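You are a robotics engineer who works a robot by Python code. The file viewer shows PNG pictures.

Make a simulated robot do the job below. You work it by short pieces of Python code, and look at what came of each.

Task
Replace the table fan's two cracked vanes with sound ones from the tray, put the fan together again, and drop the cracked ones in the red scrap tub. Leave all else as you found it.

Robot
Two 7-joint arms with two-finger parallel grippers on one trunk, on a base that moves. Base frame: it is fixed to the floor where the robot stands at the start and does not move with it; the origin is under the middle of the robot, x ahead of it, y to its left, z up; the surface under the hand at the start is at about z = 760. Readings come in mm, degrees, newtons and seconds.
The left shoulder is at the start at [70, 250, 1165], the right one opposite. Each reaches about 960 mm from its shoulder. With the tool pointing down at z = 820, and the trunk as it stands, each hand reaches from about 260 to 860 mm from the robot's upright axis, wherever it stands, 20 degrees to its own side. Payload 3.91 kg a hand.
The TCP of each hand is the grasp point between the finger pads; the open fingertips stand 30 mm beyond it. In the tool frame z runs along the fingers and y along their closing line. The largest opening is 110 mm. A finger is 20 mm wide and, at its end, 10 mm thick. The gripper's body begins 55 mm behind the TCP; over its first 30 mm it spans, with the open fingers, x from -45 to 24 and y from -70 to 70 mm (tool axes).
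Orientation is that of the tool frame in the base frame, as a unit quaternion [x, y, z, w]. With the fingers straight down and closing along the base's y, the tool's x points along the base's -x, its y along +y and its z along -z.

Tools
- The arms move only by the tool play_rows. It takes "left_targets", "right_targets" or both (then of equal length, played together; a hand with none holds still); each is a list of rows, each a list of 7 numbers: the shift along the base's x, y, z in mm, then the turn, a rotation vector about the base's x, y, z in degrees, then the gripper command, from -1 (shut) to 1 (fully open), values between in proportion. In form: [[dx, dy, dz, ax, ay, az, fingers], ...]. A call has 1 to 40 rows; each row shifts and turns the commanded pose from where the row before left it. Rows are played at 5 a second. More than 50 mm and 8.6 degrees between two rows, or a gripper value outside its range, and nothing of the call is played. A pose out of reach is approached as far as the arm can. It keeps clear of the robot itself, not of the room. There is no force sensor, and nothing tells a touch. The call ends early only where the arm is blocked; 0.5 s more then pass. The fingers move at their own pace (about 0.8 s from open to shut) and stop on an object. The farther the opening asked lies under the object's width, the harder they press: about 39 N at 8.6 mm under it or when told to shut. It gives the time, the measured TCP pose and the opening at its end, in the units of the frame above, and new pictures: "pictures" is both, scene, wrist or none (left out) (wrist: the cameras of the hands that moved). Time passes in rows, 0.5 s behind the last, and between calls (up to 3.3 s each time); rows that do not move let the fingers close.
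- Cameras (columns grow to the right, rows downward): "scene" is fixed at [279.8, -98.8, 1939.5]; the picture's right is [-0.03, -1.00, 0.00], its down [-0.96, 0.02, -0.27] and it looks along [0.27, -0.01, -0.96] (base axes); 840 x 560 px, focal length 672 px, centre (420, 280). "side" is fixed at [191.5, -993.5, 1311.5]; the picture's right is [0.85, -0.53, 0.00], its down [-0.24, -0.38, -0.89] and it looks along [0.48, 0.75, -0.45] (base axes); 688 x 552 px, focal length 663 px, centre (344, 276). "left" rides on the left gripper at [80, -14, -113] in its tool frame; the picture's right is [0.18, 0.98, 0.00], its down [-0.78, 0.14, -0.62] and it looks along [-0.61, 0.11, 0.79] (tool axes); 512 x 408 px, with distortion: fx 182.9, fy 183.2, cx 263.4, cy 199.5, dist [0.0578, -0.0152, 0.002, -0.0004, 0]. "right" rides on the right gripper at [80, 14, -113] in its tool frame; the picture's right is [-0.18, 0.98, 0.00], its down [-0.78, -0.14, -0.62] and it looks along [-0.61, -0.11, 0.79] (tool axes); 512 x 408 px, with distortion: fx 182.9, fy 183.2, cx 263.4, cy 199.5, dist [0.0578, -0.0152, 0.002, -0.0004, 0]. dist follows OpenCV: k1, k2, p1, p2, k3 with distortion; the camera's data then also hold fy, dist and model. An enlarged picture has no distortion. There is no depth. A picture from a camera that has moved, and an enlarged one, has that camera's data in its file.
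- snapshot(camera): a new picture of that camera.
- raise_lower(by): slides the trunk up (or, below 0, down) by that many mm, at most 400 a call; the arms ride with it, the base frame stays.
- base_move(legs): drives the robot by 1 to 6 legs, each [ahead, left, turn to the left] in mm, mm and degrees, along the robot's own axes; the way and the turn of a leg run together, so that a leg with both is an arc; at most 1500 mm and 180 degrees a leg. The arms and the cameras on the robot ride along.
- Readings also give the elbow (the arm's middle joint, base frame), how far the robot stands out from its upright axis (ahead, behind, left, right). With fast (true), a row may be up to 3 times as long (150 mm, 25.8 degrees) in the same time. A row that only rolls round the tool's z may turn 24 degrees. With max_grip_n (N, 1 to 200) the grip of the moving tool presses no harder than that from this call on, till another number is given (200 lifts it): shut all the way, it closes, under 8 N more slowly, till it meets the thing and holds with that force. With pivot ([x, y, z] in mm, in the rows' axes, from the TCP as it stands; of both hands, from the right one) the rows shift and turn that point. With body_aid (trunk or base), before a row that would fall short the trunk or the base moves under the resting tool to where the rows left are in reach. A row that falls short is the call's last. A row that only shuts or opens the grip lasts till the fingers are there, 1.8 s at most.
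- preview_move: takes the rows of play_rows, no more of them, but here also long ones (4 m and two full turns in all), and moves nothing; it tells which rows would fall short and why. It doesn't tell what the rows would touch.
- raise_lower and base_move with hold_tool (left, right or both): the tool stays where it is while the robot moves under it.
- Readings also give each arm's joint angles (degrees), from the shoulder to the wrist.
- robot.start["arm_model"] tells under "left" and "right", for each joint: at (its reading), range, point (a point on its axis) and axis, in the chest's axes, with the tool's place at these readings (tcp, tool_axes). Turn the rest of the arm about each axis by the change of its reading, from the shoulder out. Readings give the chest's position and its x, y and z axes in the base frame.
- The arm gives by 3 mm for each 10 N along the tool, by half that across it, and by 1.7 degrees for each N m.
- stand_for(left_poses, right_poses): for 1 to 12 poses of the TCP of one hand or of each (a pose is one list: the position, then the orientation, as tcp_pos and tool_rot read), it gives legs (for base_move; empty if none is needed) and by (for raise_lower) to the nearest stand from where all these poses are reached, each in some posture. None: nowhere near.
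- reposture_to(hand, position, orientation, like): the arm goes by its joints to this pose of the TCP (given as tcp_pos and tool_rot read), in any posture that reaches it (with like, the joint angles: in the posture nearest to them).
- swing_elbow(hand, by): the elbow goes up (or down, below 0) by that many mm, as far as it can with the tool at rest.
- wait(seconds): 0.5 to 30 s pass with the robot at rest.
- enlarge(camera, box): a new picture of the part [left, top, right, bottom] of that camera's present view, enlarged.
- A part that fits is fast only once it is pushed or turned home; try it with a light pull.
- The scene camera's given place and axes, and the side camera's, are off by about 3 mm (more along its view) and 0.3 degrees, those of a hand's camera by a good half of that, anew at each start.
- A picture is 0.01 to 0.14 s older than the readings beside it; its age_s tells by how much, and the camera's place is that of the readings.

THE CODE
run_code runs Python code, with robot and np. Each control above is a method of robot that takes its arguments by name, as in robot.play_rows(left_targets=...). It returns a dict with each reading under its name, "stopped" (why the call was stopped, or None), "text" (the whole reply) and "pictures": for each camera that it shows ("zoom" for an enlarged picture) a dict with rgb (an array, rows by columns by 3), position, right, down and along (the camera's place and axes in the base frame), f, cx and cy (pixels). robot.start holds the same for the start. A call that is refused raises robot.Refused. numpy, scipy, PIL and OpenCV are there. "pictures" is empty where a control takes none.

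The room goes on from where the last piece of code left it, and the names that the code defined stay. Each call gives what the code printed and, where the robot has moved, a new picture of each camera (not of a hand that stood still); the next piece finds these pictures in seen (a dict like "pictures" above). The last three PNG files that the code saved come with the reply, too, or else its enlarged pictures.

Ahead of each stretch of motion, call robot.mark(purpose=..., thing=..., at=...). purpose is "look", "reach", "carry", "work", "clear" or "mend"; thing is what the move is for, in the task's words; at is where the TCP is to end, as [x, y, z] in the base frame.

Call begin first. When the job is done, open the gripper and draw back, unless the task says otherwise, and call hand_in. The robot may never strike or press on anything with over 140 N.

Request:
begin()

```text
The code runs in /workdir/runs/start0.
time: 0.0
left_tcp_pos: [535.7, 334.3, 1206.9]
left_tool_rot: [0.001, 1.0, 0.0, -0.002]
left_grip_width: 110.0
left_joint angles: [106.0, 56.2, -75.4, 100.4, 105.0, -115.2, 48.8]
left_elbow: [296.4, 571.1, 1236.7]
right_tcp_pos: [488.2, -115.5, 1212.9]
right_tool_rot: [-0.001, 1.0, -0.001, -0.001]
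right_grip_width: 109.8
right_joint angles: [106.2, 32.8, -72.5, 106.1, -68.5, 110.5, -100.6]
right_elbow: [401.2, -449.7, 1267.2]
trunk travel left (down, up): [-600.0, 340.0]
robot x, y, heading: [-0.4, -0.1, -0.0]
stands out: [594.0, 290.0, 652.0, 526.0]
chest position: [4.1, 1.4, 1164.5]
chest axes: [[1.0, 0.0, -0.0038], [0.0, 1.0, -0.0007], [0.0038, 0.0007, 1.0]]
at 0 s; pictures: scene, right, left, side
```

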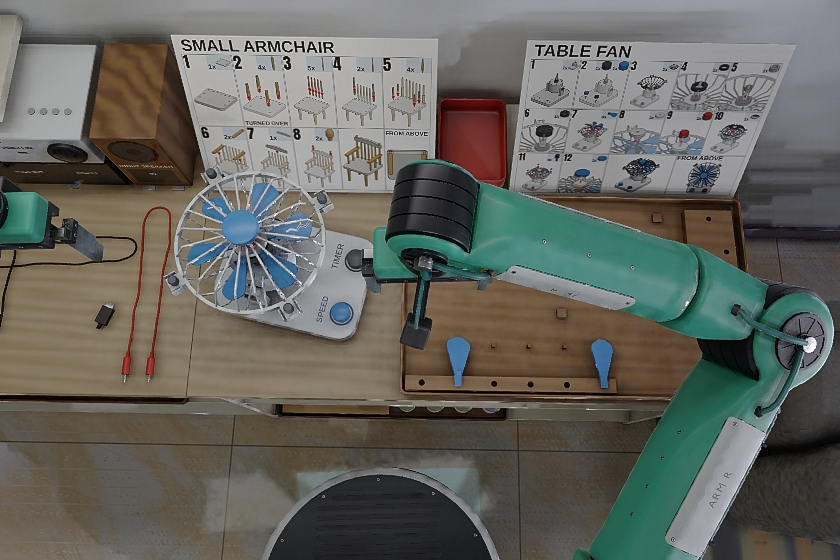

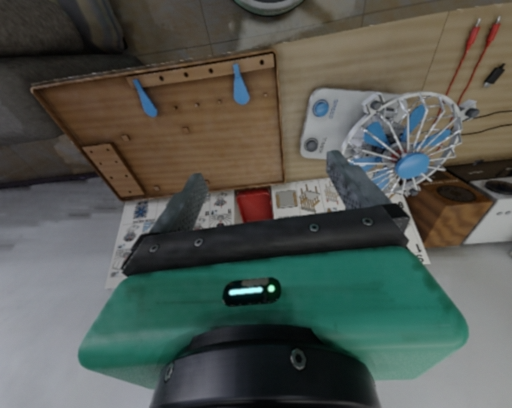

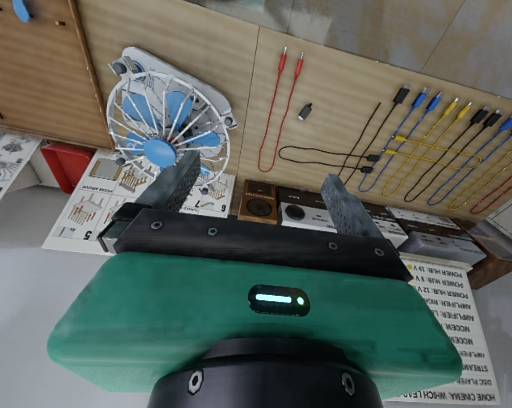

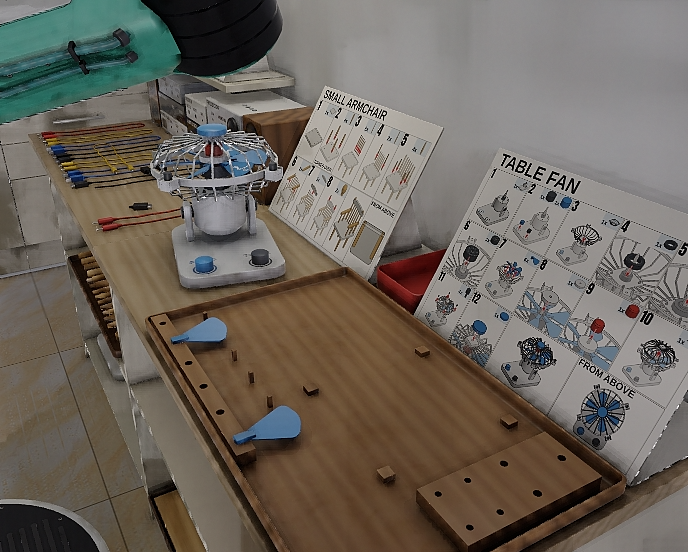

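```python
from PIL import Image
def z(cam, box, name=None):
    r = robot.enlarge(camera=cam, box=box)
    p = r['pictures']['zoom']
    if name: Image.fromarray(p['rgb']).save(name)
    return p
p=z('scene',[505,35,805,205],'a.png')
print(p['rgb'].shape, {k:v for k,v in p.items() if k!='rgb'})
p=z('scene',[160,155,380,345],'b.png')
p=z('side',[140,110,300,300],'c.png')
print(robot.start.keys())
print(robot.start['arm_model'])
```

```text
(560, 840, 3) {'position': array([ 279.8,  -98.8, 1939.5]), 'right': array([-0.0258, -0.9997,  0.    ]), 'down': array([-0.963 ,  0.0248, -0.2684]), 'along': array([ 0.2683, -0.0069, -0.9633]), 'f': 1882.5, 'cx': -238.0, 'cy': 728.0, 'age_s': 0.094}
dict_keys(['stopped', 'text', 'time', 'left_tcp_pos', 'left_tool_rot', 'left_grip_width', 'left_joint angles', 'left_elbow', 'right_tcp_pos', 'right_tool_rot', 'right_grip_width', 'right_joint angles', 'right_elbow', 'trunk travel left (down, up)', 'robot x, y, heading', 'stands out', 'chest position', 'chest axes', 'pictures', 'arm_model'])
{'left': {'at': [106.04, 56.15, -75.45, 100.4, 104.95, -115.25, 48.81], 'range': [[-66.0, 170.0], [-23.0, 147.0], [-147.0, 147.0], [2.0, 144.0], [-164.0, 164.0], [-115.0, 115.0], [-172.0, 172.0]], 'point': [[65.6, 173.6, 0.7], [65.6, 249.2, 0.8], [129.7, 348.8, 19.5], [293.5, 570.5, 72.7], [376.8, 504.4, 128.4], [526.1, 333.1, 236.5], [526.4, 333.2, 181.5]], 'axis': [[0.0, -1.0, -0.0007], [-0.2799, -0.0007, 0.96], [-0.5347, -0.8304, -0.1565], [0.4713, -0.1393, -0.8709], [-0.5934, 0.6805, -0.43], [-0.7521, -0.6591, -0.0052], [-0.0064, -0.0006, 1.0]], 'slides': [False, False, False, False, False, False, False], 'tcp': [527.3, 333.3, 46.5], 'tool_axes': [[-1.0, -0.0007, -0.0064], [-0.0007, 1.0, 0.0006], [0.0064, 0.0006, -1.0]]}, 'right': {'at': [106.23, 32.82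, -72.46, 106.14, -68.47, 110.55, -100.6], 'range': [[-66.0, 170.0], [-23.0, 147.0], [-147.0, 147.0], [2.0, 144.0], [-164.0, 164.0], [-115.0, 115.0], [-172.0, 172.0]], 'point': [[65.6, -175.2, 0.5], [65.6, -250.8, 0.4], [162.3, -315.9, 28.9], [396.2, -451.7, 104.2], [434.1, -348.7, 152.9], [476.9, -117.2, 241.7], [477.2, -117.1, 186.7]], 'axis': [[0.0, -1.0, -0.0007], [0.2832, 0.0007, -0.9591], [0.806, -0.5421, 0.2376], [-0.4267, -0.2539, 0.868], [0.17, 0.9201, 0.3527], [-0.9829, 0.1841, -0.0065], [0.0067, 0.0007, -1.0]], 'slides': [False, False, False, False, False, False, False], 'tcp': [478.1, -117.0, 51.7], 'tool_axes': [[-1.0, 0.0002, -0.0067], [0.0002, 1.0, 0.0007], [0.0067, 0.0007, -1.0]]}}
at 0 s; pictures: a.png, b.png, c.png
```

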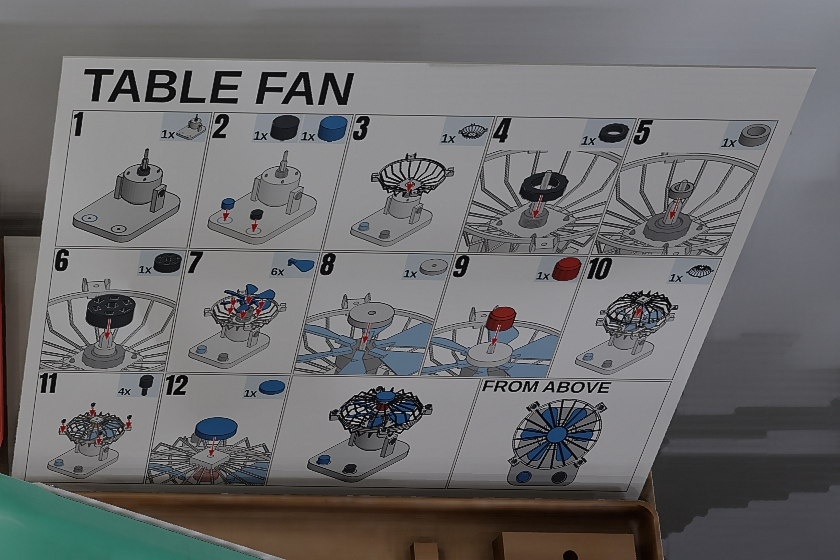

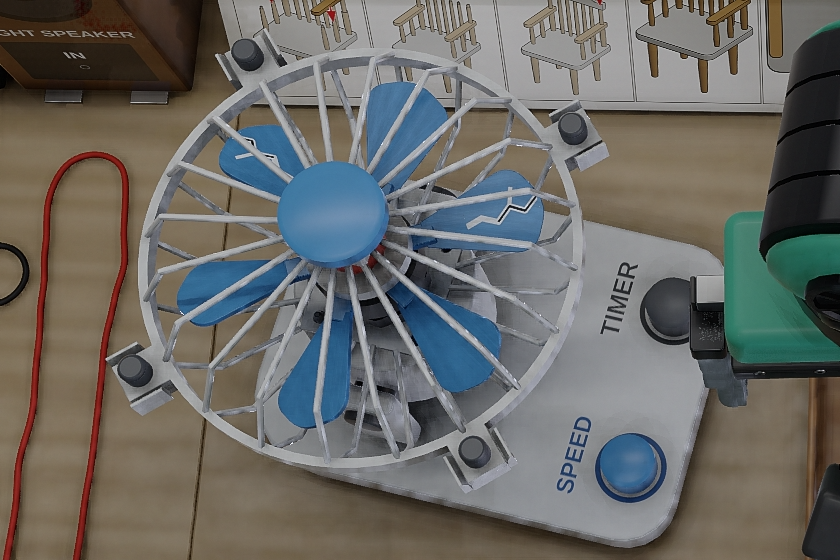

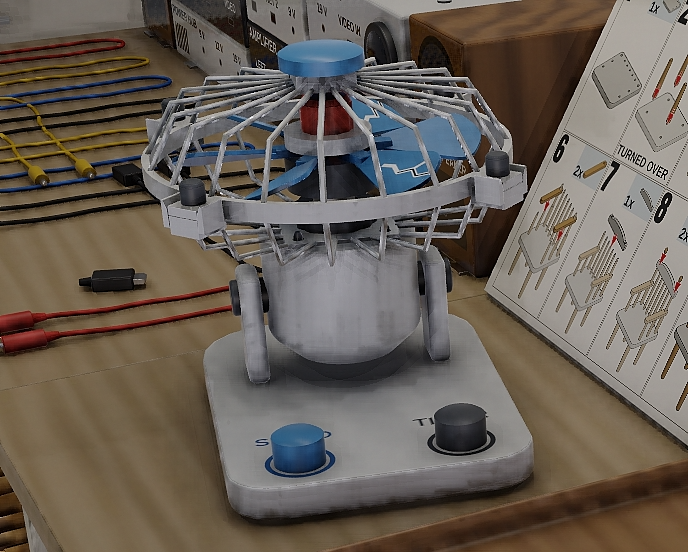

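```python
p=z('scene',[515,115,660,205],'a.png')
p=z('scene',[605,110,750,200],'b.png')
p=z('side',[420,225,600,400],'c.png')
```

```text
at 0 s; pictures: a.png, b.png, c.png
```

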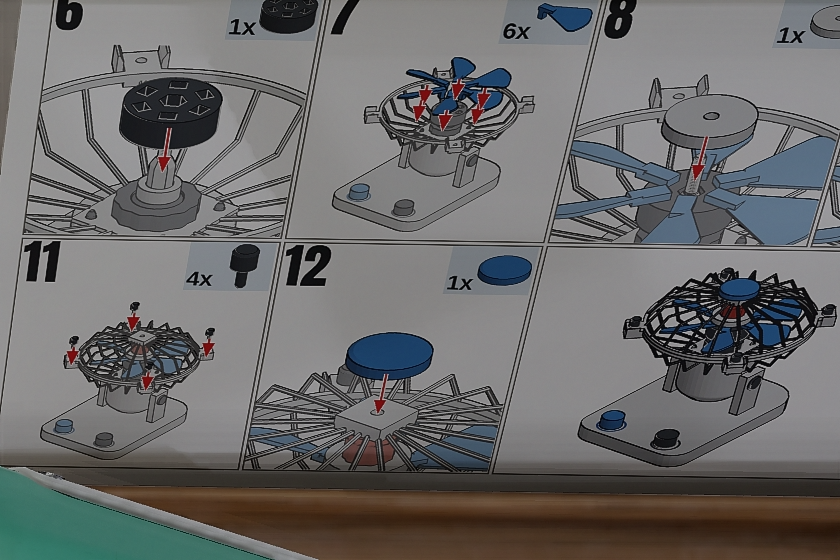

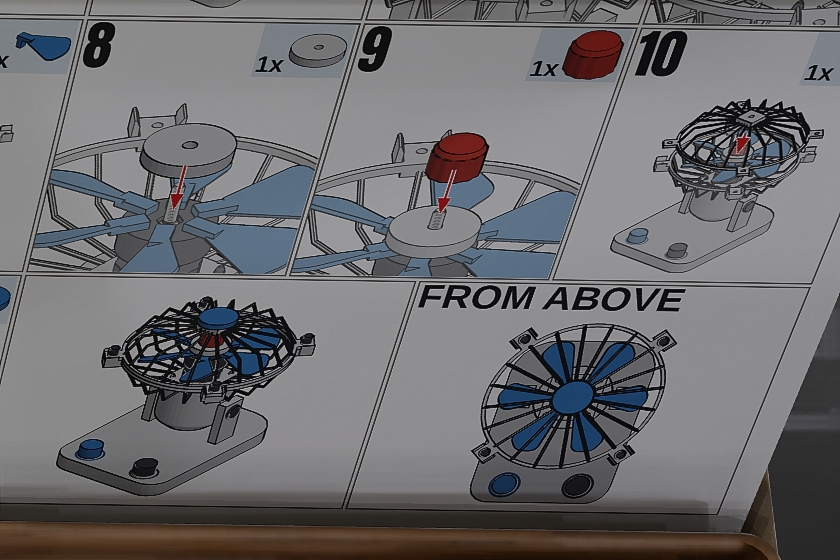

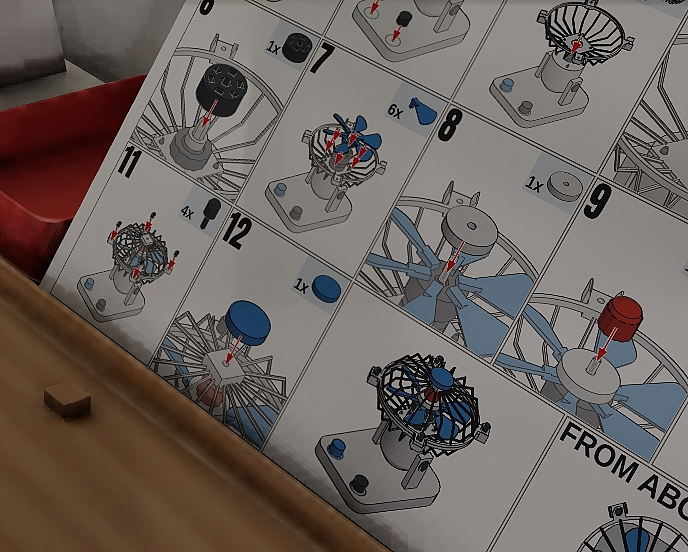

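```python
p=z('scene',[395,280,635,410],'a.png')
p=z('side',[135,290,345,480],'b.png')
p=z('side',[340,300,640,552],'c.png')
```

```text
at 0 s; pictures: a.png, b.png, c.png
```

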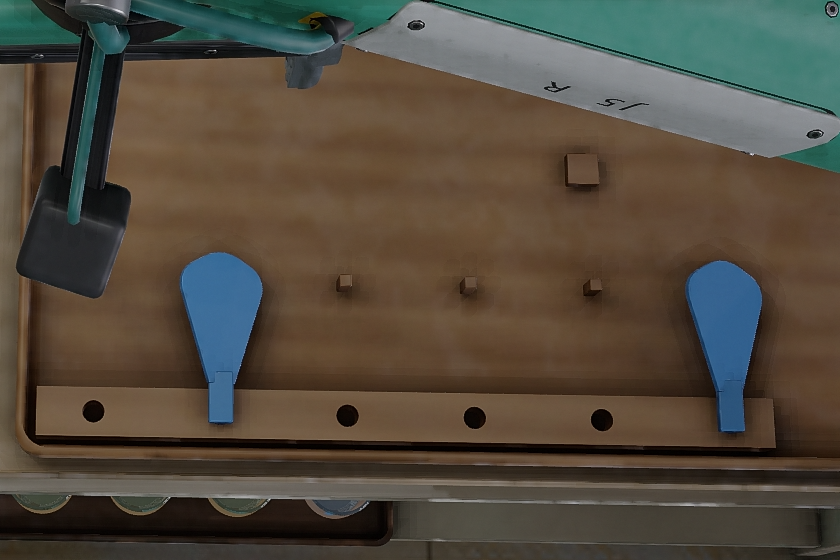

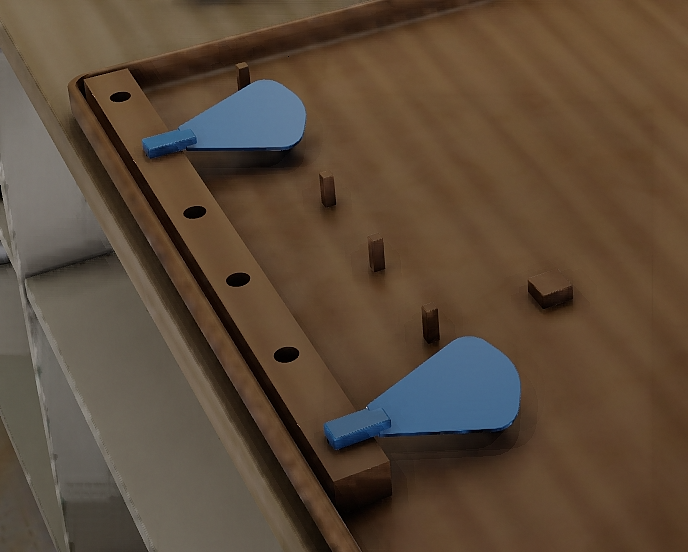

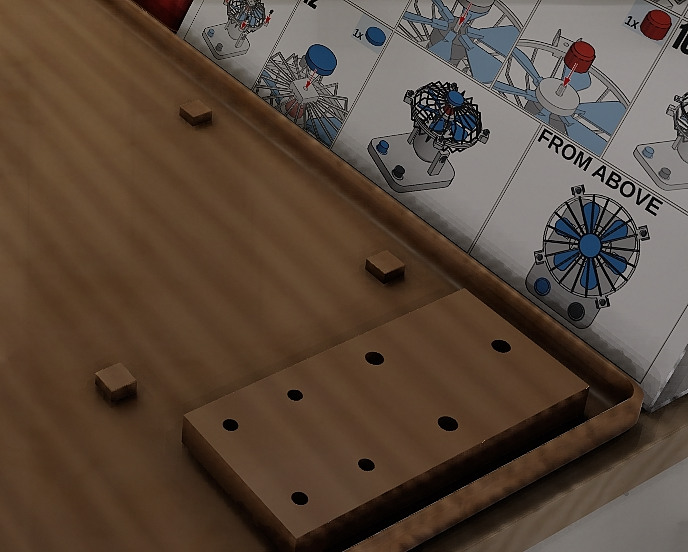

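```python
p=z('side',[155,112,270,204],'a.png')
p=z('scene',[170,180,310,273],'b.png')
p=z('scene',[200,240,340,333],'c.png')
```

```text
at 0 s; pictures: a.png, b.png, c.png
```

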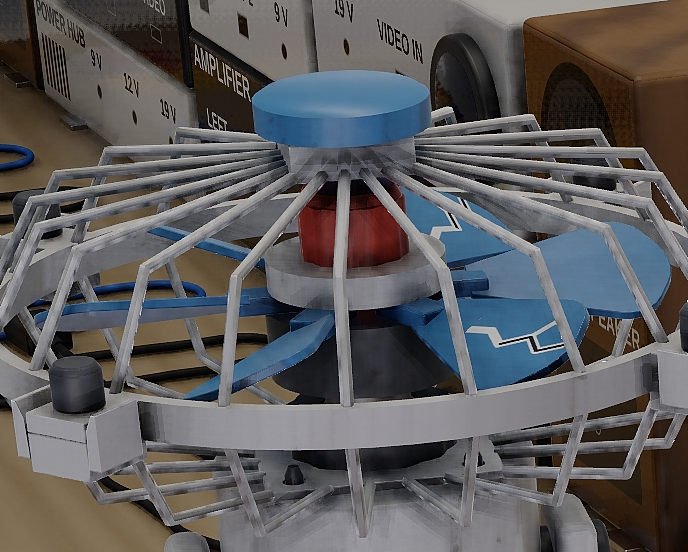

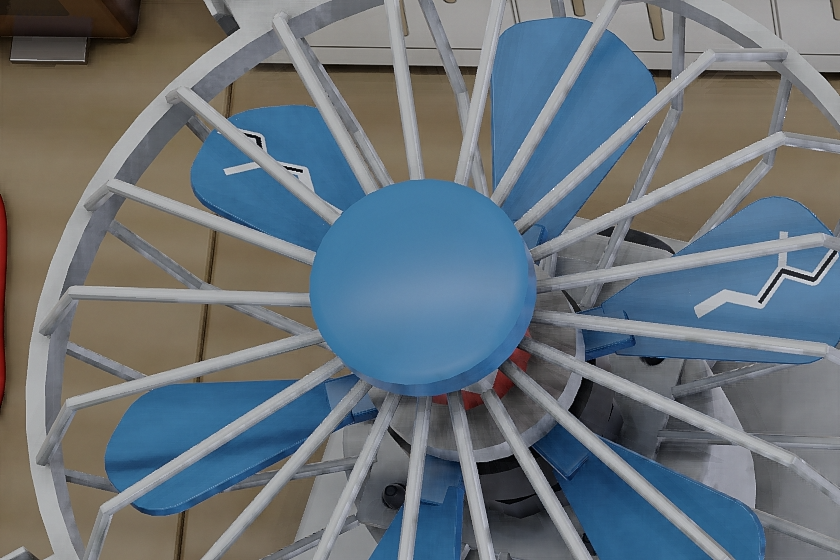

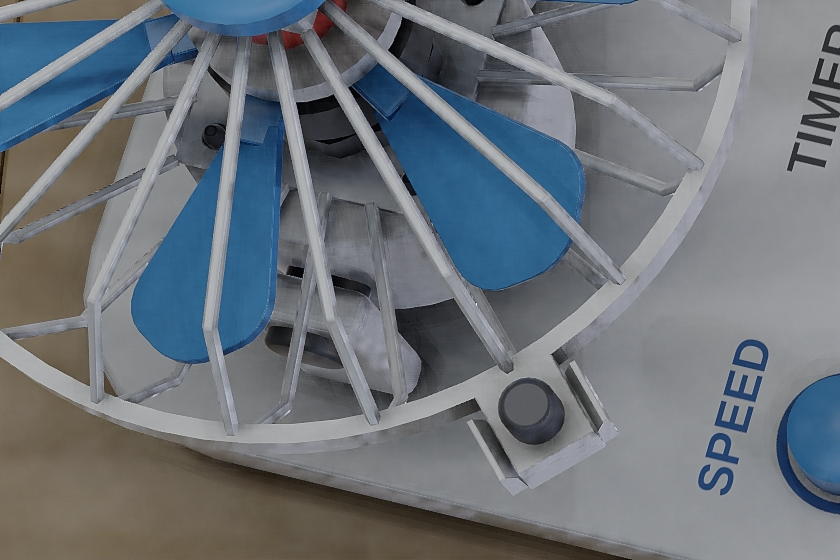

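```python
p=z('left',[100,45,250,200],'a.png')
p=z('right',[335,85,480,205],'b.png')
p=z('right',[20,40,290,210],'c.png')
```

```text
at 0 s; pictures: a.png, b.png, c.png
```

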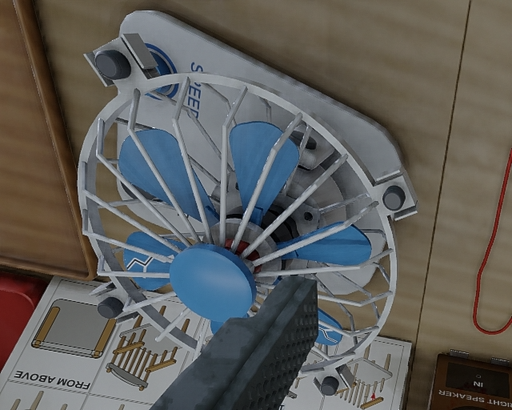

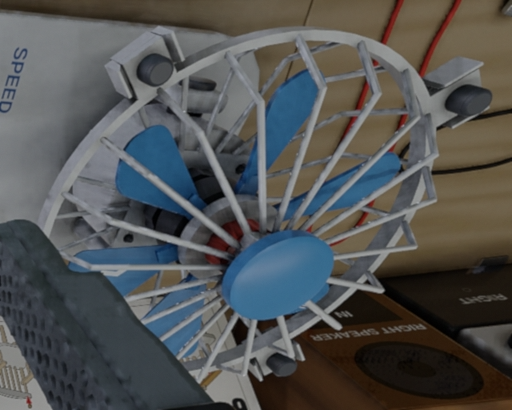

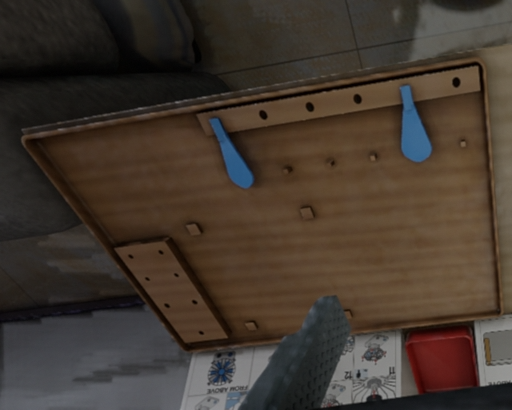

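```python
import cv2, pickle
from scipy.spatial.transform import Rotation as R
from PIL import ImageDraw
np.set_printoptions(precision=2, suppress=True, linewidth=160)
def ray(p,u,v):
    if 'dist' in p and p.get('dist') is not None:
        K=np.array([[p['f'],0,p['cx']],[0,p.get('fy',p['f']),p['cy']],[0,0,1]])
        x,y=cv2.undistortPoints(np.array([[[u,v]]],float),K,np.array(p['dist'],float))[0,0]
    else:
        x,y=(u-p['cx'])/p['f'],(v-p['cy'])/p['f']
    d=x*np.array(p['right'])+y*np.array(p['down'])+np.array(p['along'])
    return np.array(p['position'],float), d/np.linalg.norm(d)
def proj(p,X):
    X=np.atleast_2d(np.array(X,float))-np.array(p['position'])
    c=np.stack([X@np.array(p['right']),X@np.array(p['down']),X@np.array(p['along'])],1)
    if 'dist' in p and p.get('dist') is not None:
        K=np.array([[p['f'],0,p['cx']],[0,p.get('fy',p['f']),p['cy']],[0,0,1]])
        return cv2.projectPoints(c,np.zeros(3),np.zeros(3),K,np.array(p['dist'],float))[0][:,0].squeeze()
    return np.stack([c[:,0]/c[:,2]*p['f']+p['cx'],c[:,1]/c[:,2]*p['f']+p['cy']],1).squeeze()
def onz(p,u,v,zz):
    o,d=ray(p,u,v); return o+d*(zz-o[2])/d[2]
def tri(*obs):
    A=np.zeros((3,3));b=np.zeros(3);rs=[]
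    for p,u,v in obs:
        o,d=ray(p,u,v);M=np.eye(3)-np.outer(d,d);A+=M;b+=M@o;rs.append((o,M))
    X=np.linalg.solve(A,b)
    return X,np.array([np.linalg.norm(M@(X-o)) for o,M in rs])
S0=z('scene',[160,155,380,345]); D0=z('side',[140,110,300,300])
L0=z('left',[100,45,250,200]); R0=z('right',[335,85,480,205])
for q in (S0,D0,L0,R0): print({k:v for k,v in q.items() if k!='rgb'})
# pin tops
print('near-right', tri((S0,474,449),(D0,191,184),(L0,110,66),(R0,155,69)))
print('far-right', tri((S0,571,124),(D0,498,155),(L0,106,310)))
print('near-left', tri((S0,130,368),(L0,395,197),(R0,474,100)))
print('far-left', tri((S0,243,51),(L0,329,387),(R0,284,366)))
print('badge', tri((S0,330,211),(D0,321,51),(L0,207,284),(R0,281,277)))
print('speed knob', tri((S0,628,462),(D0,298,434)))
print('timer knob', tri((S0,672,306),(D0,460,415)))
```

```text
{'position': array([ 279.8,  -98.8, 1939.5]), 'right': array([-0.03, -1.  ,  0.  ]), 'down': array([-0.96,  0.02, -0.27]), 'along': array([ 0.27, -0.01, -0.96]), 'f': 1981.6, 'cx': 862.1, 'cy': 368.4, 'age_s': 0.094}
{'position': array([ 191.5, -993.5, 1311.5]), 'right': array([ 0.85, -0.53,  0.  ]), 'down': array([-0.24, -0.38, -0.89]), 'along': array([ 0.48,  0.75, -0.45]), 'f': 1925.4, 'cx': 704.3, 'cy': 482.3, 'age_s': 0.071}
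{'position': array([ 456.3,  320.7, 1320.9]), 'right': array([-0.18,  0.98, -0.  ]), 'down': array([0.78, 0.14, 0.61]), 'along': array([ 0.6 ,  0.11, -0.79]), 'f': 497.4, 'cx': 488.1, 'cy': 408.2, 'age_s': 0.063}
{'position': array([ 407.7, -100.1, 1326.1]), 'right': array([ 0.18,  0.98, -0.  ]), 'down': array([ 0.78, -0.14,  0.61]), 'along': array([ 0.6 , -0.11, -0.79]), 'f': 638.7, 'cx': -227.3, 'cy': 390.8, 'age_s': 0.085}
near-right (array([518.19,  92.47, 951.72]), array([1.59, 3.57, 2.56, 4.92]))
far-right (array([695.02,  46.33, 954.39]), array([1.19, 2.43, 1.36]))
near-left (array([567.53, 272.73, 943.07]), array([3.2 , 1.57, 1.99]))
far-left (array([745.54, 223.53, 944.51]), array([3.47, 1.67, 2.51]))
badge (array([ 629.55,  156.45, 1002.74]), array([2.79, 3.06, 0.44, 4.53]))
speed knob (array([543.64,  30.76, 809.78]), array([2.4, 2.4]))
timer knob (array([639.16,   4.96, 808.72]), array([2.77, 2.77]))
at 0 s; pictures: 018_zoom.png, 019_zoom.png, 020_zoom.png
```

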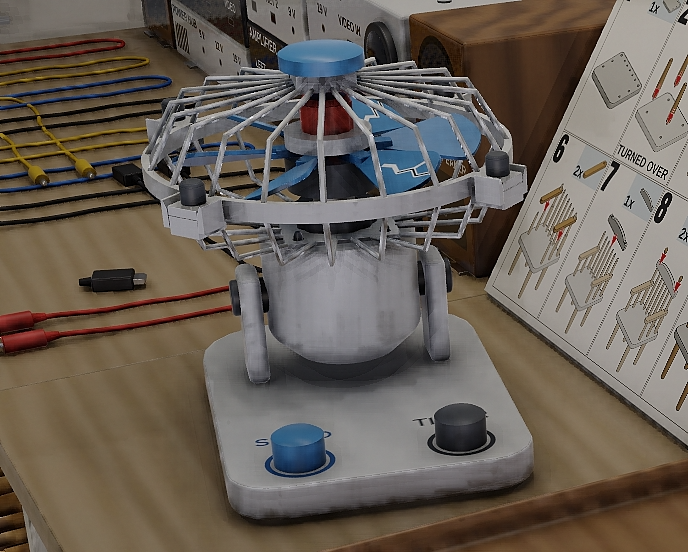

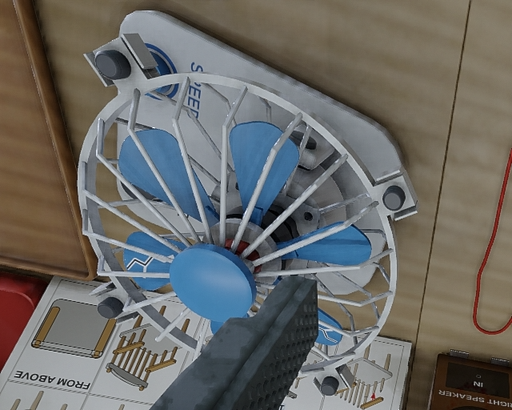

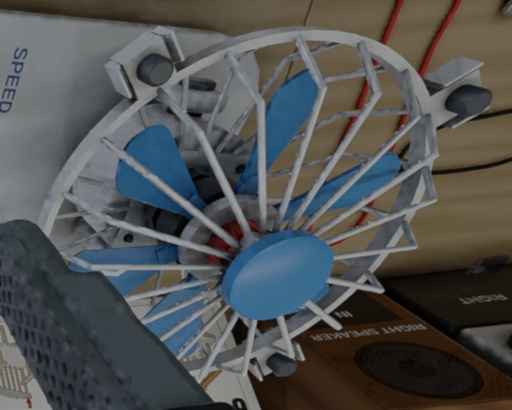

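```python
p=z('scene',[650,112,720,160],'a.png')
p=z('side',[550,280,640,352],'b.png')
p=z('side',[475,240,580,324],'c.png')
```

```text
at 0 s; pictures: a.png, b.png, c.png
```

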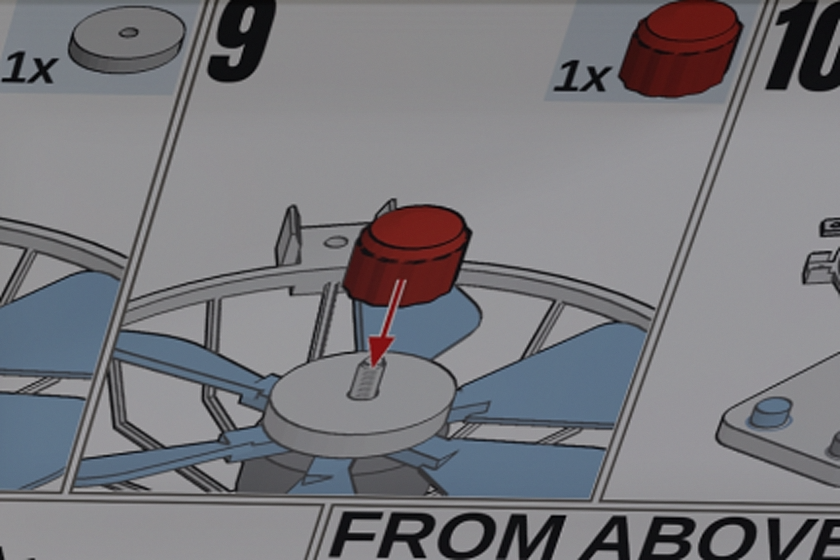

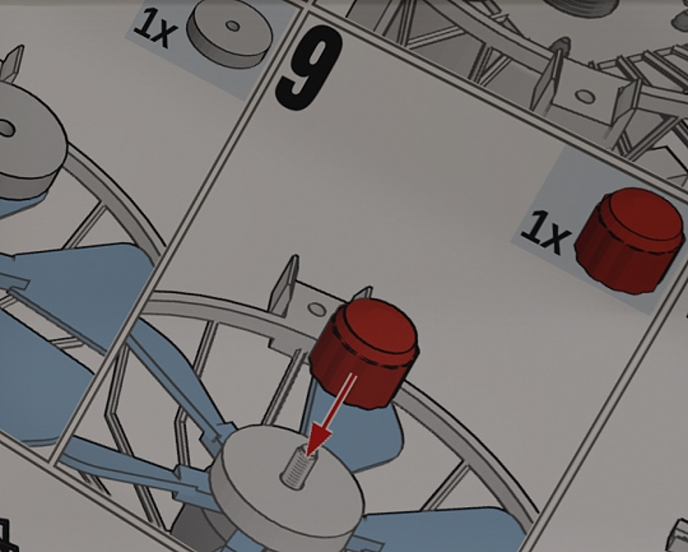

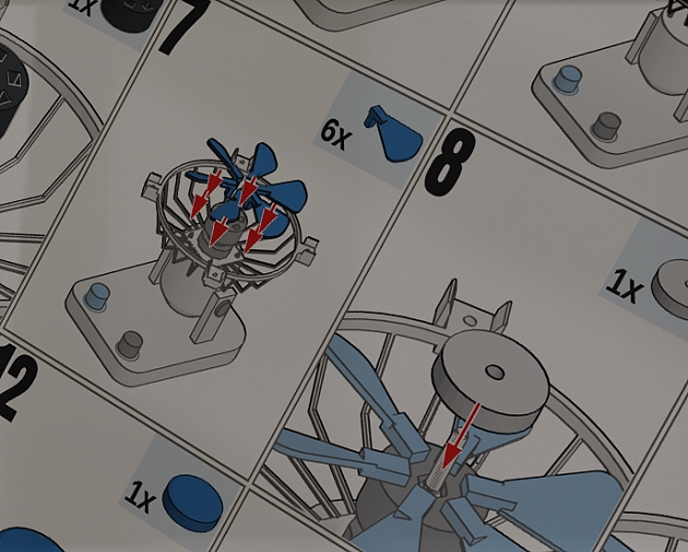

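```python
Sa=z('scene',[395,280,635,410]); Da=z('side',[135,290,345,480]); Db=z('side',[340,300,640,552]); Ra=z('right',[20,40,290,210])
print('rail holes')
for s,d,r in [((93,411),(120,97),(456,83)),((347,415),(194,212),(357,99)),((474,418),(238,280),(309,107)),((601,420),(286,355),(263,115))]:
    print(tri((Sa,*s),(Da,*d),(Ra,*r)))
print('block near-left',tri((Sa,582,168),(Da,550,283),(Ra,307,212)))
print('block near-right',tri((Db,116,377),(Ra,194,229)))
print('block far-right',tri((Db,385,261),(Ra,251,325)))
print('rack')
for d,r in [((230,425),(161,252)),((295,395),(176,275)),((374,358),(194,302)),((299,498),(131,256)),((366,465),(148,279)),((448,424),(167,305)),((501,346),(201,333))]:
    print(tri((Db,*d),(Ra,*r)))
Sb=z('scene',[630,180,770,273],'a.png')
Sc=z('scene',[410,85,550,200],'b.png')
Dc=z('side',[340,225,470,329],'c.png')
```

```text
rail holes
(array([ 421.88, -106.25,  787.42]), array([2.89, 0.99, 1.99]))
(array([ 416.44, -229.38,  787.63]), array([2.44, 1.36, 1.09]))
(array([ 413.76, -291.2 ,  787.12]), array([2.73, 1.8 , 0.93]))
(array([ 411.29, -352.52,  786.65]), array([2.71, 1.82, 0.99]))
block near-left (array([ 538.29, -355.71,  775.86]), array([1.54, 2.92, 1.66]))
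block near-right (array([ 532.45, -538.03,  774.92]), array([2.23, 2.23]))
block far-right (array([ 713.6 , -546.16,  775.83]), array([3.69, 3.69]))
rack
(array([ 553.63, -603.27,  785.61]), array([2.07, 2.07]))
(array([ 593.27, -605.46,  786.18]), array([2.14, 2.14]))
(array([ 644.51, -607.83,  786.7 ]), array([2.26, 2.26]))
(array([ 551.44, -654.94,  785.41]), array([2.34, 2.34]))
(array([ 591.86, -656.76,  785.08]), array([2.09, 2.09]))
(array([ 642.74, -659.43,  785.4 ]), array([2.82, 2.82]))
(array([ 706.4 , -636.46,  786.44]), array([2.43, 2.43]))
at 0 s; pictures: a.png, b.png, c.png
```

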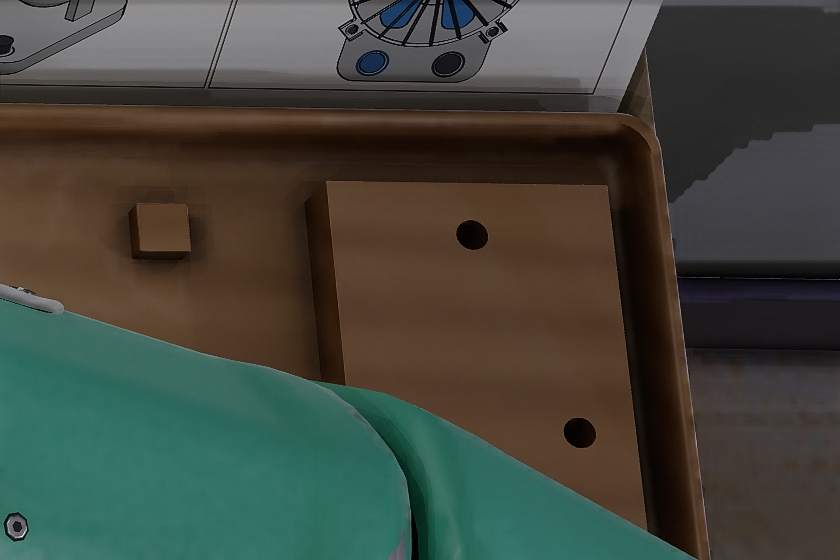

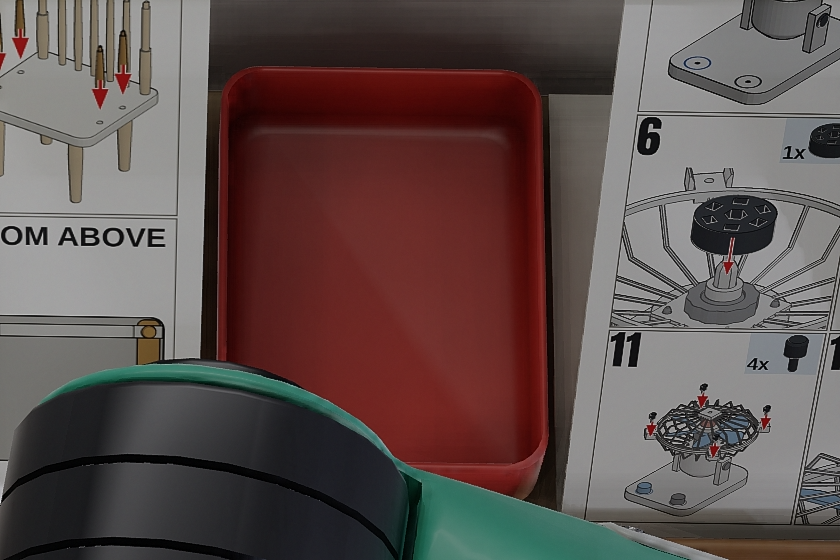

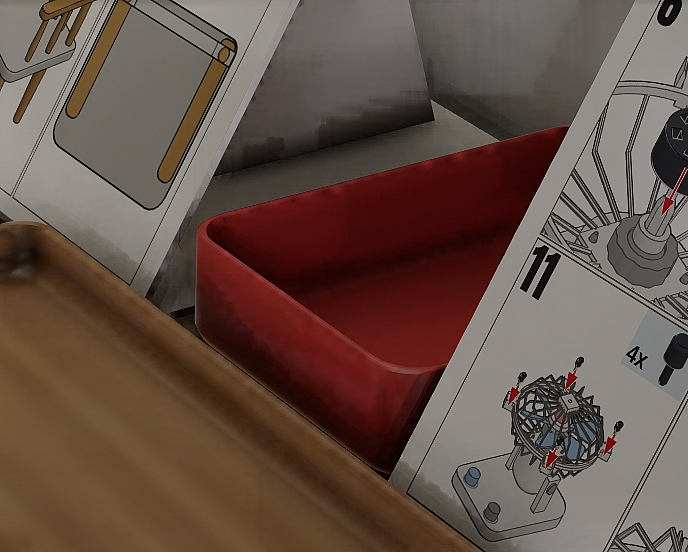

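```python
P1=z('side',[178,162,236,208],'a.png')
P2=z('side',[240,148,298,194],'b.png')
P3=z('scene',[0,170,140,280],'c.png')
```

```text
at 0 s; pictures: a.png, b.png, c.png
```

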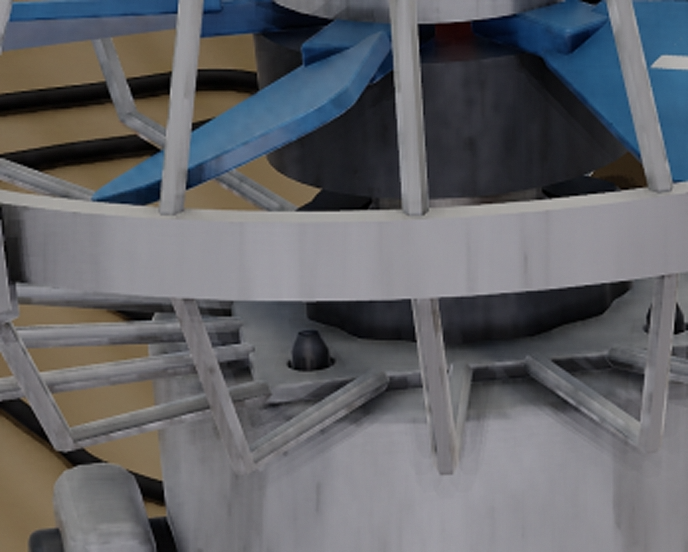

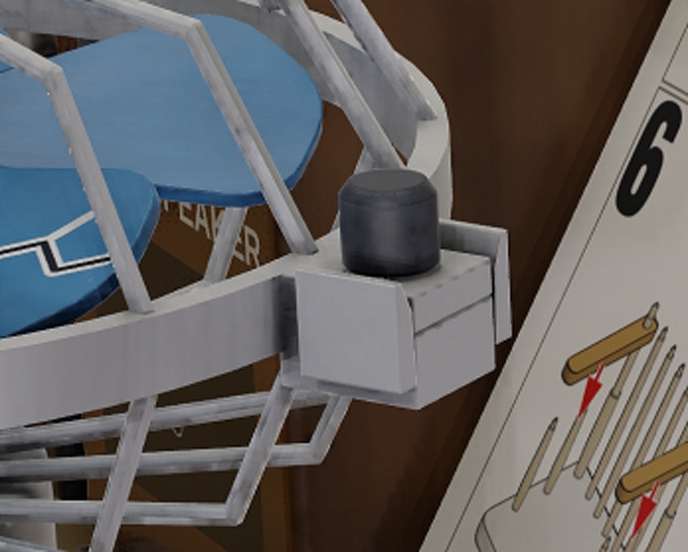

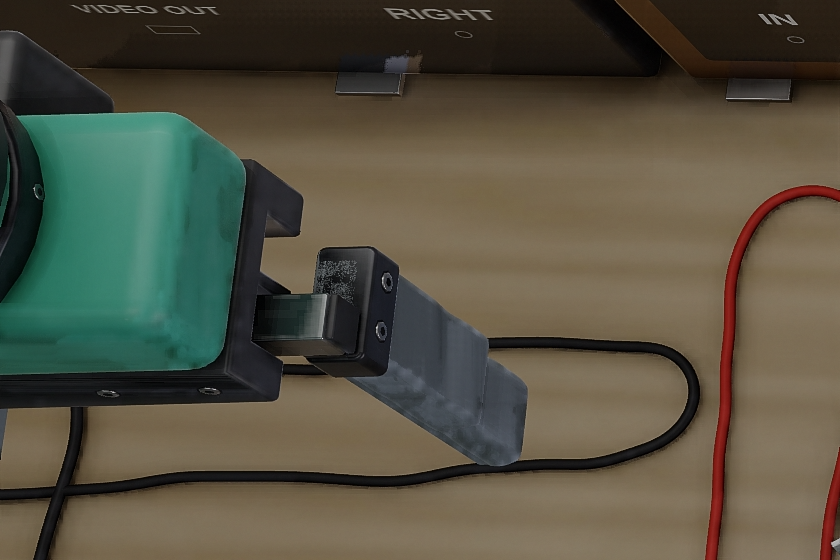

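```python
st=robot.start
def pose(r,h): return np.array(r[h+'_tcp_pos'],float), R.from_quat(r[h+'_tool_rot'])
def draw(p,pts,name=None,col=(255,255,0),lines=None,img=None):
    im=Image.fromarray(p['rgb']).convert('RGB') if img is None else img
    d=ImageDraw.Draw(im)
    if pts is not None and len(pts):
        for u,v in np.atleast_2d(proj(p,pts)): d.ellipse([u-1.5,v-1.5,u+1.5,v+1.5],fill=col)
    for L in (lines or []):
        uv=np.atleast_2d(proj(p,L)); d.line([tuple(a) for a in uv],fill=col,width=1)
    if name: im.save(name)
    return im
def fingers(r,h):
    t,Rm=pose(r,h); w=r[h+'_grip_width']/2; Ls=[]
    for s in(-1,1):
        Ls.append(t+Rm.apply([[-10,s*w,0],[-10,s*w,30],[10,s*w,30],[10,s*w,0]]))
        Ls.append(t+Rm.apply([[-10,s*w,30],[-10,s*(w+10),30],[10,s*(w+10),30],[10,s*w,30]]))
    return Ls
ims=[]
for h,box in(('right',[150,160,240,232]),('right',[310,140,400,212]),('left',[140,140,230,212]),('left',[300,160,390,232])):
    p=z(h,box); ims.append(draw(p,None,lines=fingers(st,h)))
def sheet(ims,name,cols=2):
    w=max(i.size[0] for i in ims);hh=max(i.size[1] for i in ims)
    rows=(len(ims)+cols-1)//cols
    o=Image.new('RGB',(w*cols,hh*rows))
    for k,i in enumerate(ims): o.paste(i,((k%cols)*w,(k//cols)*hh))
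    o.save(name)
sheet(ims,'a.png')
draw(P3,None,'b.png',lines=fingers(st,'left'))
p=z('scene',[440,255,510,302]); draw(p,None,'c.png',lines=fingers(st,'right'))
print({k:v for k,v in st['pictures']['right'].items() if k!='rgb'})
```

```text
{'position': array([ 407.7, -100.1, 1326.1]), 'right': array([ 0.18,  0.98, -0.  ]), 'down': array([ 0.78, -0.14,  0.61]), 'along': array([ 0.6 , -0.11, -0.79]), 'f': 182.9, 'cx': 263.4, 'cy': 199.5, 'fy': 183.2, 'dist': array([ 0.06, -0.02,  0.  , -0.  ,  0.  ]), 'model': 'radial', 'age_s': 0.085}
at 0 s; pictures: a.png, b.png, c.png
```

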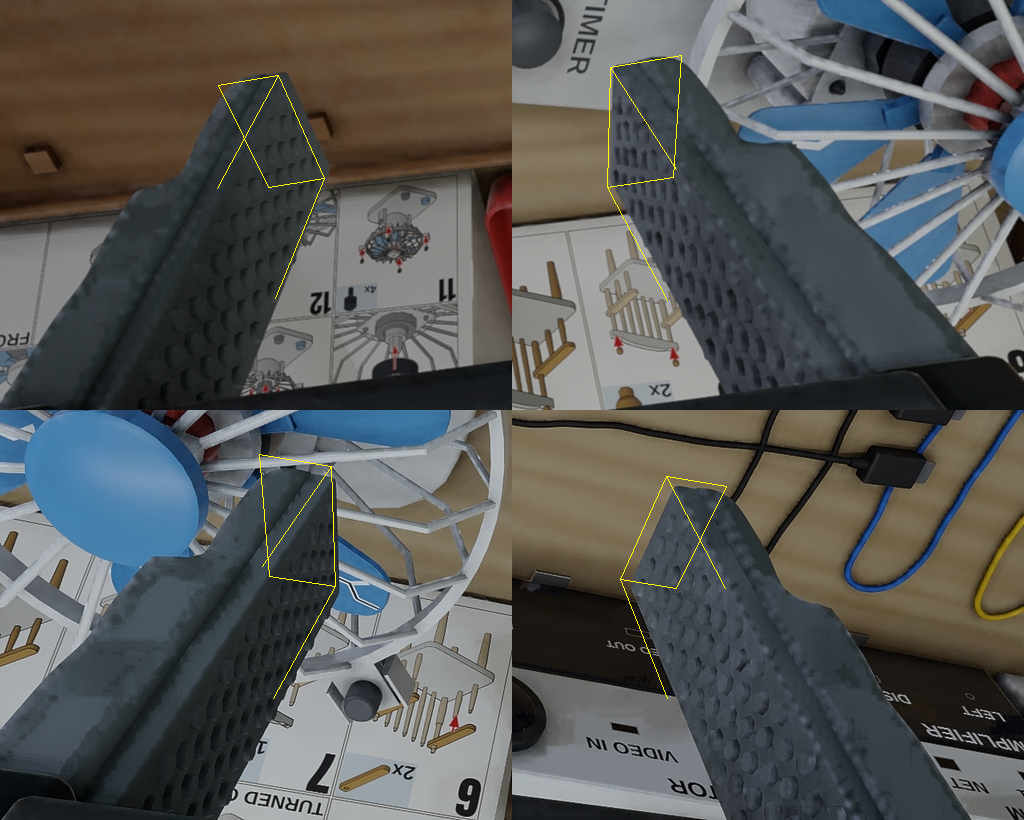

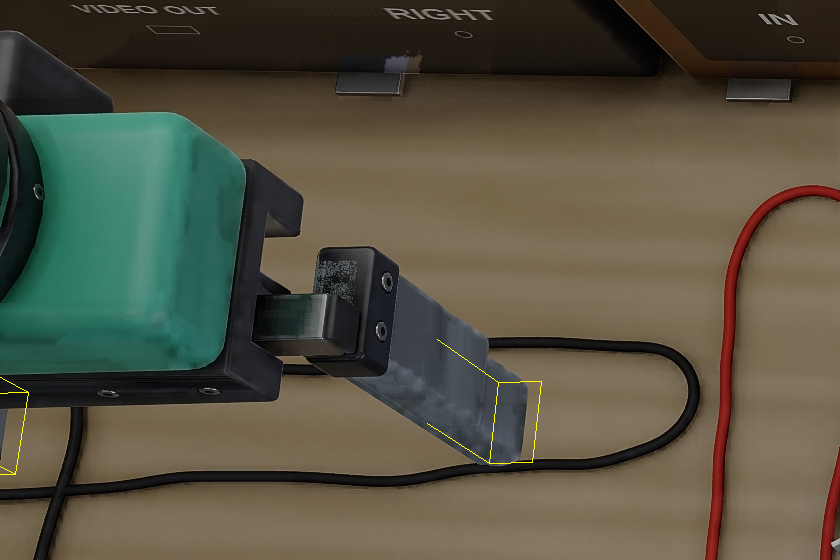

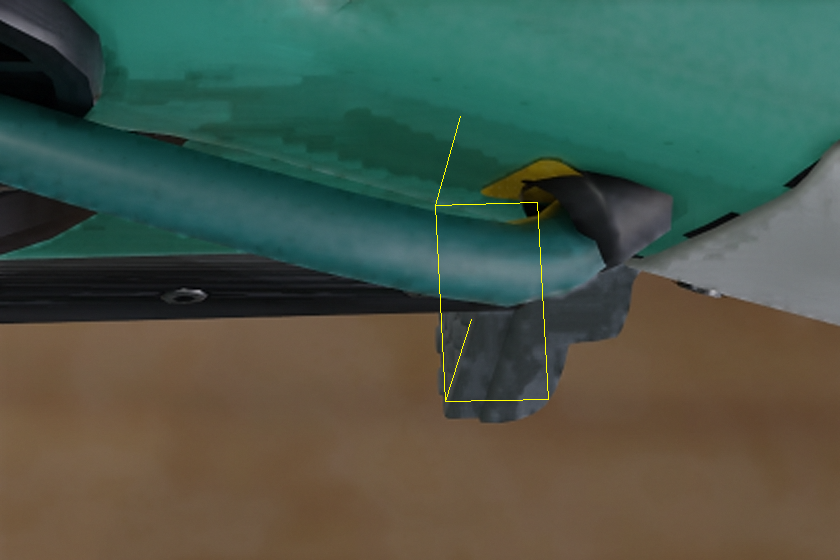

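```python
SIZE={'scene':(840,560),'side':(688,552),'left':(512,408),'right':(512,408)}
cur={k:v for k,v in st['pictures'].items()}
def zat(cam,X,mag=6,base=None):
    p=cur[cam] if base is None else base
    u,v=proj(p,X); W,H=SIZE[cam]; w,h=W/mag,H/mag
    l=min(max(u-w/2,0),W-w); t=min(max(v-h/2,0),H-h)
    q=z(cam,[int(round(l)),int(round(t)),int(round(l+w)),int(round(t+h))]); q['cam']=cam
    return q
def crop(p,X,half=60,scale=3):
    u,v=proj(p,X); l,t=int(round(u-half)),int(round(v-half))
    im=Image.fromarray(p['rgb']).crop((l,t,l+2*half,t+2*half)).resize((int(2*half*scale),int(2*half*scale)),Image.BICUBIC)
    q=dict(p); q['rgb']=np.array(im); q['f']=p['f']*scale; q['cx']=(p['cx']-l)*scale; q['cy']=(p['cy']-t)*scale
    return q
def bright(a,g=0.65): return (255*(a/255.)**g).astype(np.uint8)
PIN={'NR':[518.2,92.5,951],'FR':[695,46.3,951],'NL':[567.5,272.7,948],'FL':[745.5,223.5,948]}
V={}
ims=[]
for n in PIN:
    for c in('scene','side','left','right'):
        V[n,c]=crop(zat(c,PIN[n]),PIN[n],50,3)
        ims.append(Image.fromarray(bright(V[n,c]['rgb'])))
sheet(ims,'a.png',4)
```

```text
at 0 s; pictures: a.png
```

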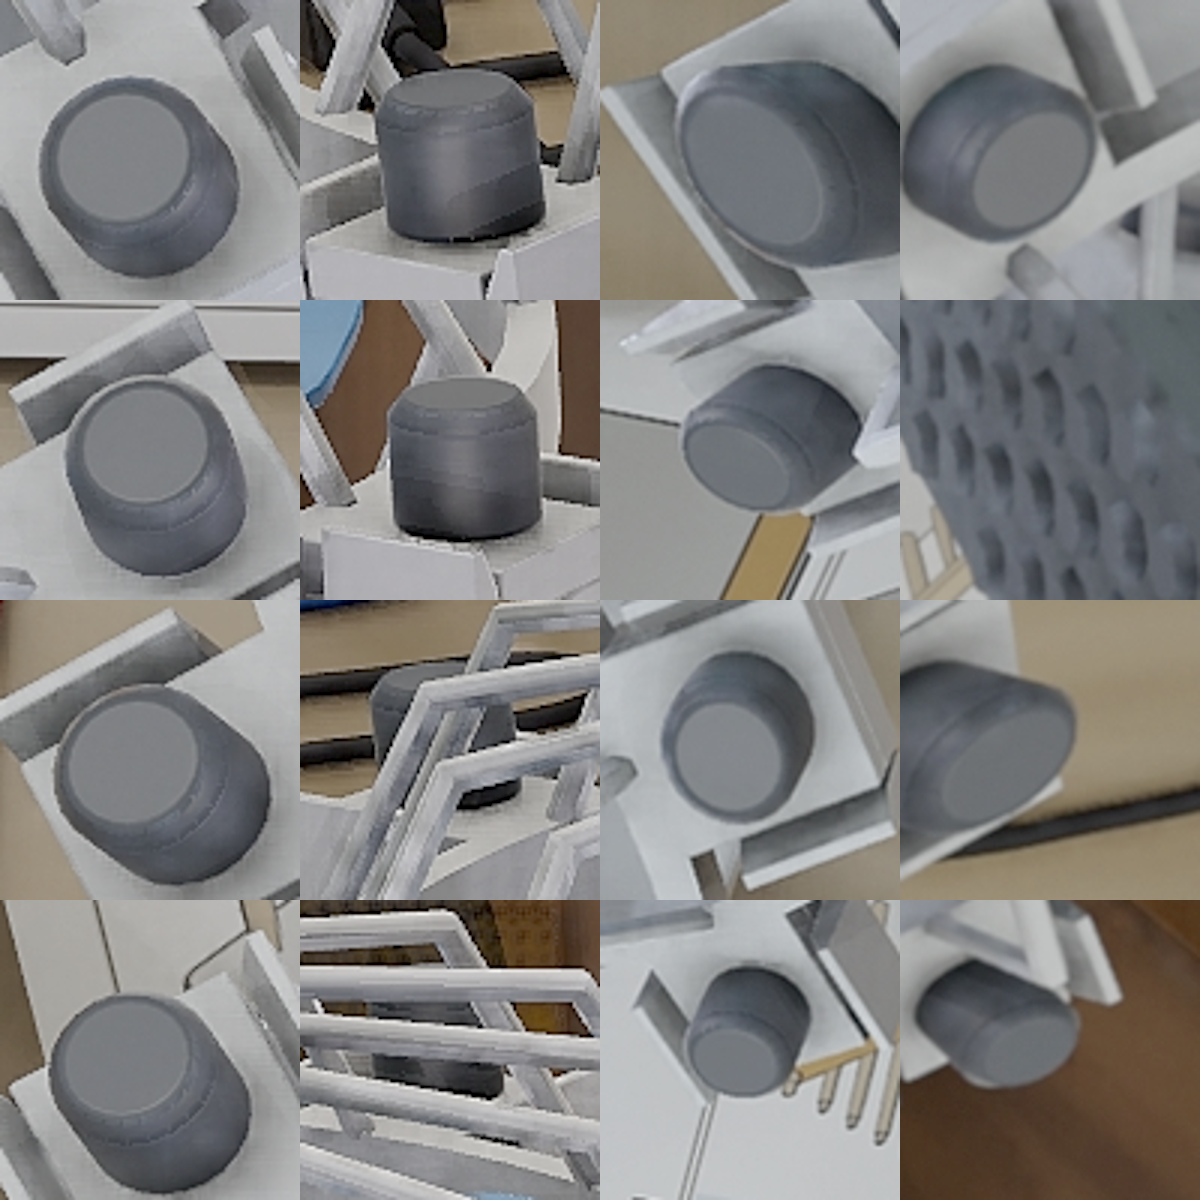

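```python
from scipy import ndimage as ndi
from scipy.optimize import least_squares
OBS=[]  # (point, cam, picdata, u, v, sigma_rad)
def meta(p): return {k:v for k,v in p.items() if k!='rgb'}
def add(name,p,u,v,sig=None):
    c=p['cam']
    if sig is None: sig={'scene':0.0002,'side':0.0002,'left':0.0007,'right':0.0007}[c]
    OBS.append((name,c,meta(p),float(u),float(v),sig))
for n,d in {'NR':{'scene':(123,158),'side':(155,88),'left':(152,171),'right':(130,170)},
            'FR':{'scene':(145,145),'side':(163,93),'left':(137,167)},
            'NL':{'scene':(133,161),'left':(128,154),'right':(106,163)},
            'FL':{'scene':(118,158),'left':(133,161),'right':(128,153)}}.items():
    for c,uv in d.items(): add('pin'+n,V[n,c],*uv)
HOLE={'r0':[421.9,-106.3,787],'r2':[416.4,-229.4,787],'r3':[413.8,-291.2,787],'r4':[411.3,-352.5,787],
 'k0':[553.6,-603.3,786],'k1':[593.3,-605.5,786],'k2':[551.4,-654.9,786],'k3':[591.9,-656.8,786],'b0':[644.5,-607.8,786],'b1':[642.7,-659.4,786],'b2':[706.4,-636.5,786]}
def darkblob(p,uv=None,thr=0.6):
    g=cv2.GaussianBlur(p['rgb'].astype(np.float32).sum(2),(0,0),1.0)
    med=np.median(g); m=g<thr*med
    lab,n=ndi.label(m); H,W=g.shape
    if uv is None: uv=(W/2,H/2)
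    best=None
    for i in range(1,n+1):
        ys,xs=np.nonzero(lab==i)
        if len(ys)<40 or xs.min()==0 or ys.min()==0 or xs.max()==W-1 or ys.max()==H-1: continue
        c=np.array([xs.mean()+.5,ys.mean()+.5]); d=np.linalg.norm(c-uv)
        if best is None or d<best[0]: best=(d,c,len(ys))
    return best
ims=[];found={}
for n,X in HOLE.items():
    for c in('scene','side','right','left'):
        if c=='left' and n!='r0': continue
        if c=='scene' and n in('k0','k1','k2','k3','b0'): continue
        q=crop(zat(c,X),X,50,1.5); b=darkblob(q)
        im=Image.fromarray(bright(q['rgb'])); d=ImageDraw.Draw(im); d.text((2,2),n+c)
        if b: d.ellipse([b[1][0]-2,b[1][1]-2,b[1][0]+2,b[1][1]+2],fill=(255,255,0)); found[n,c]=(q,b[1])
        ims.append(im)
sheet(ims,'a.png',8)
```

```text
at 0 s; pictures: a.png
```

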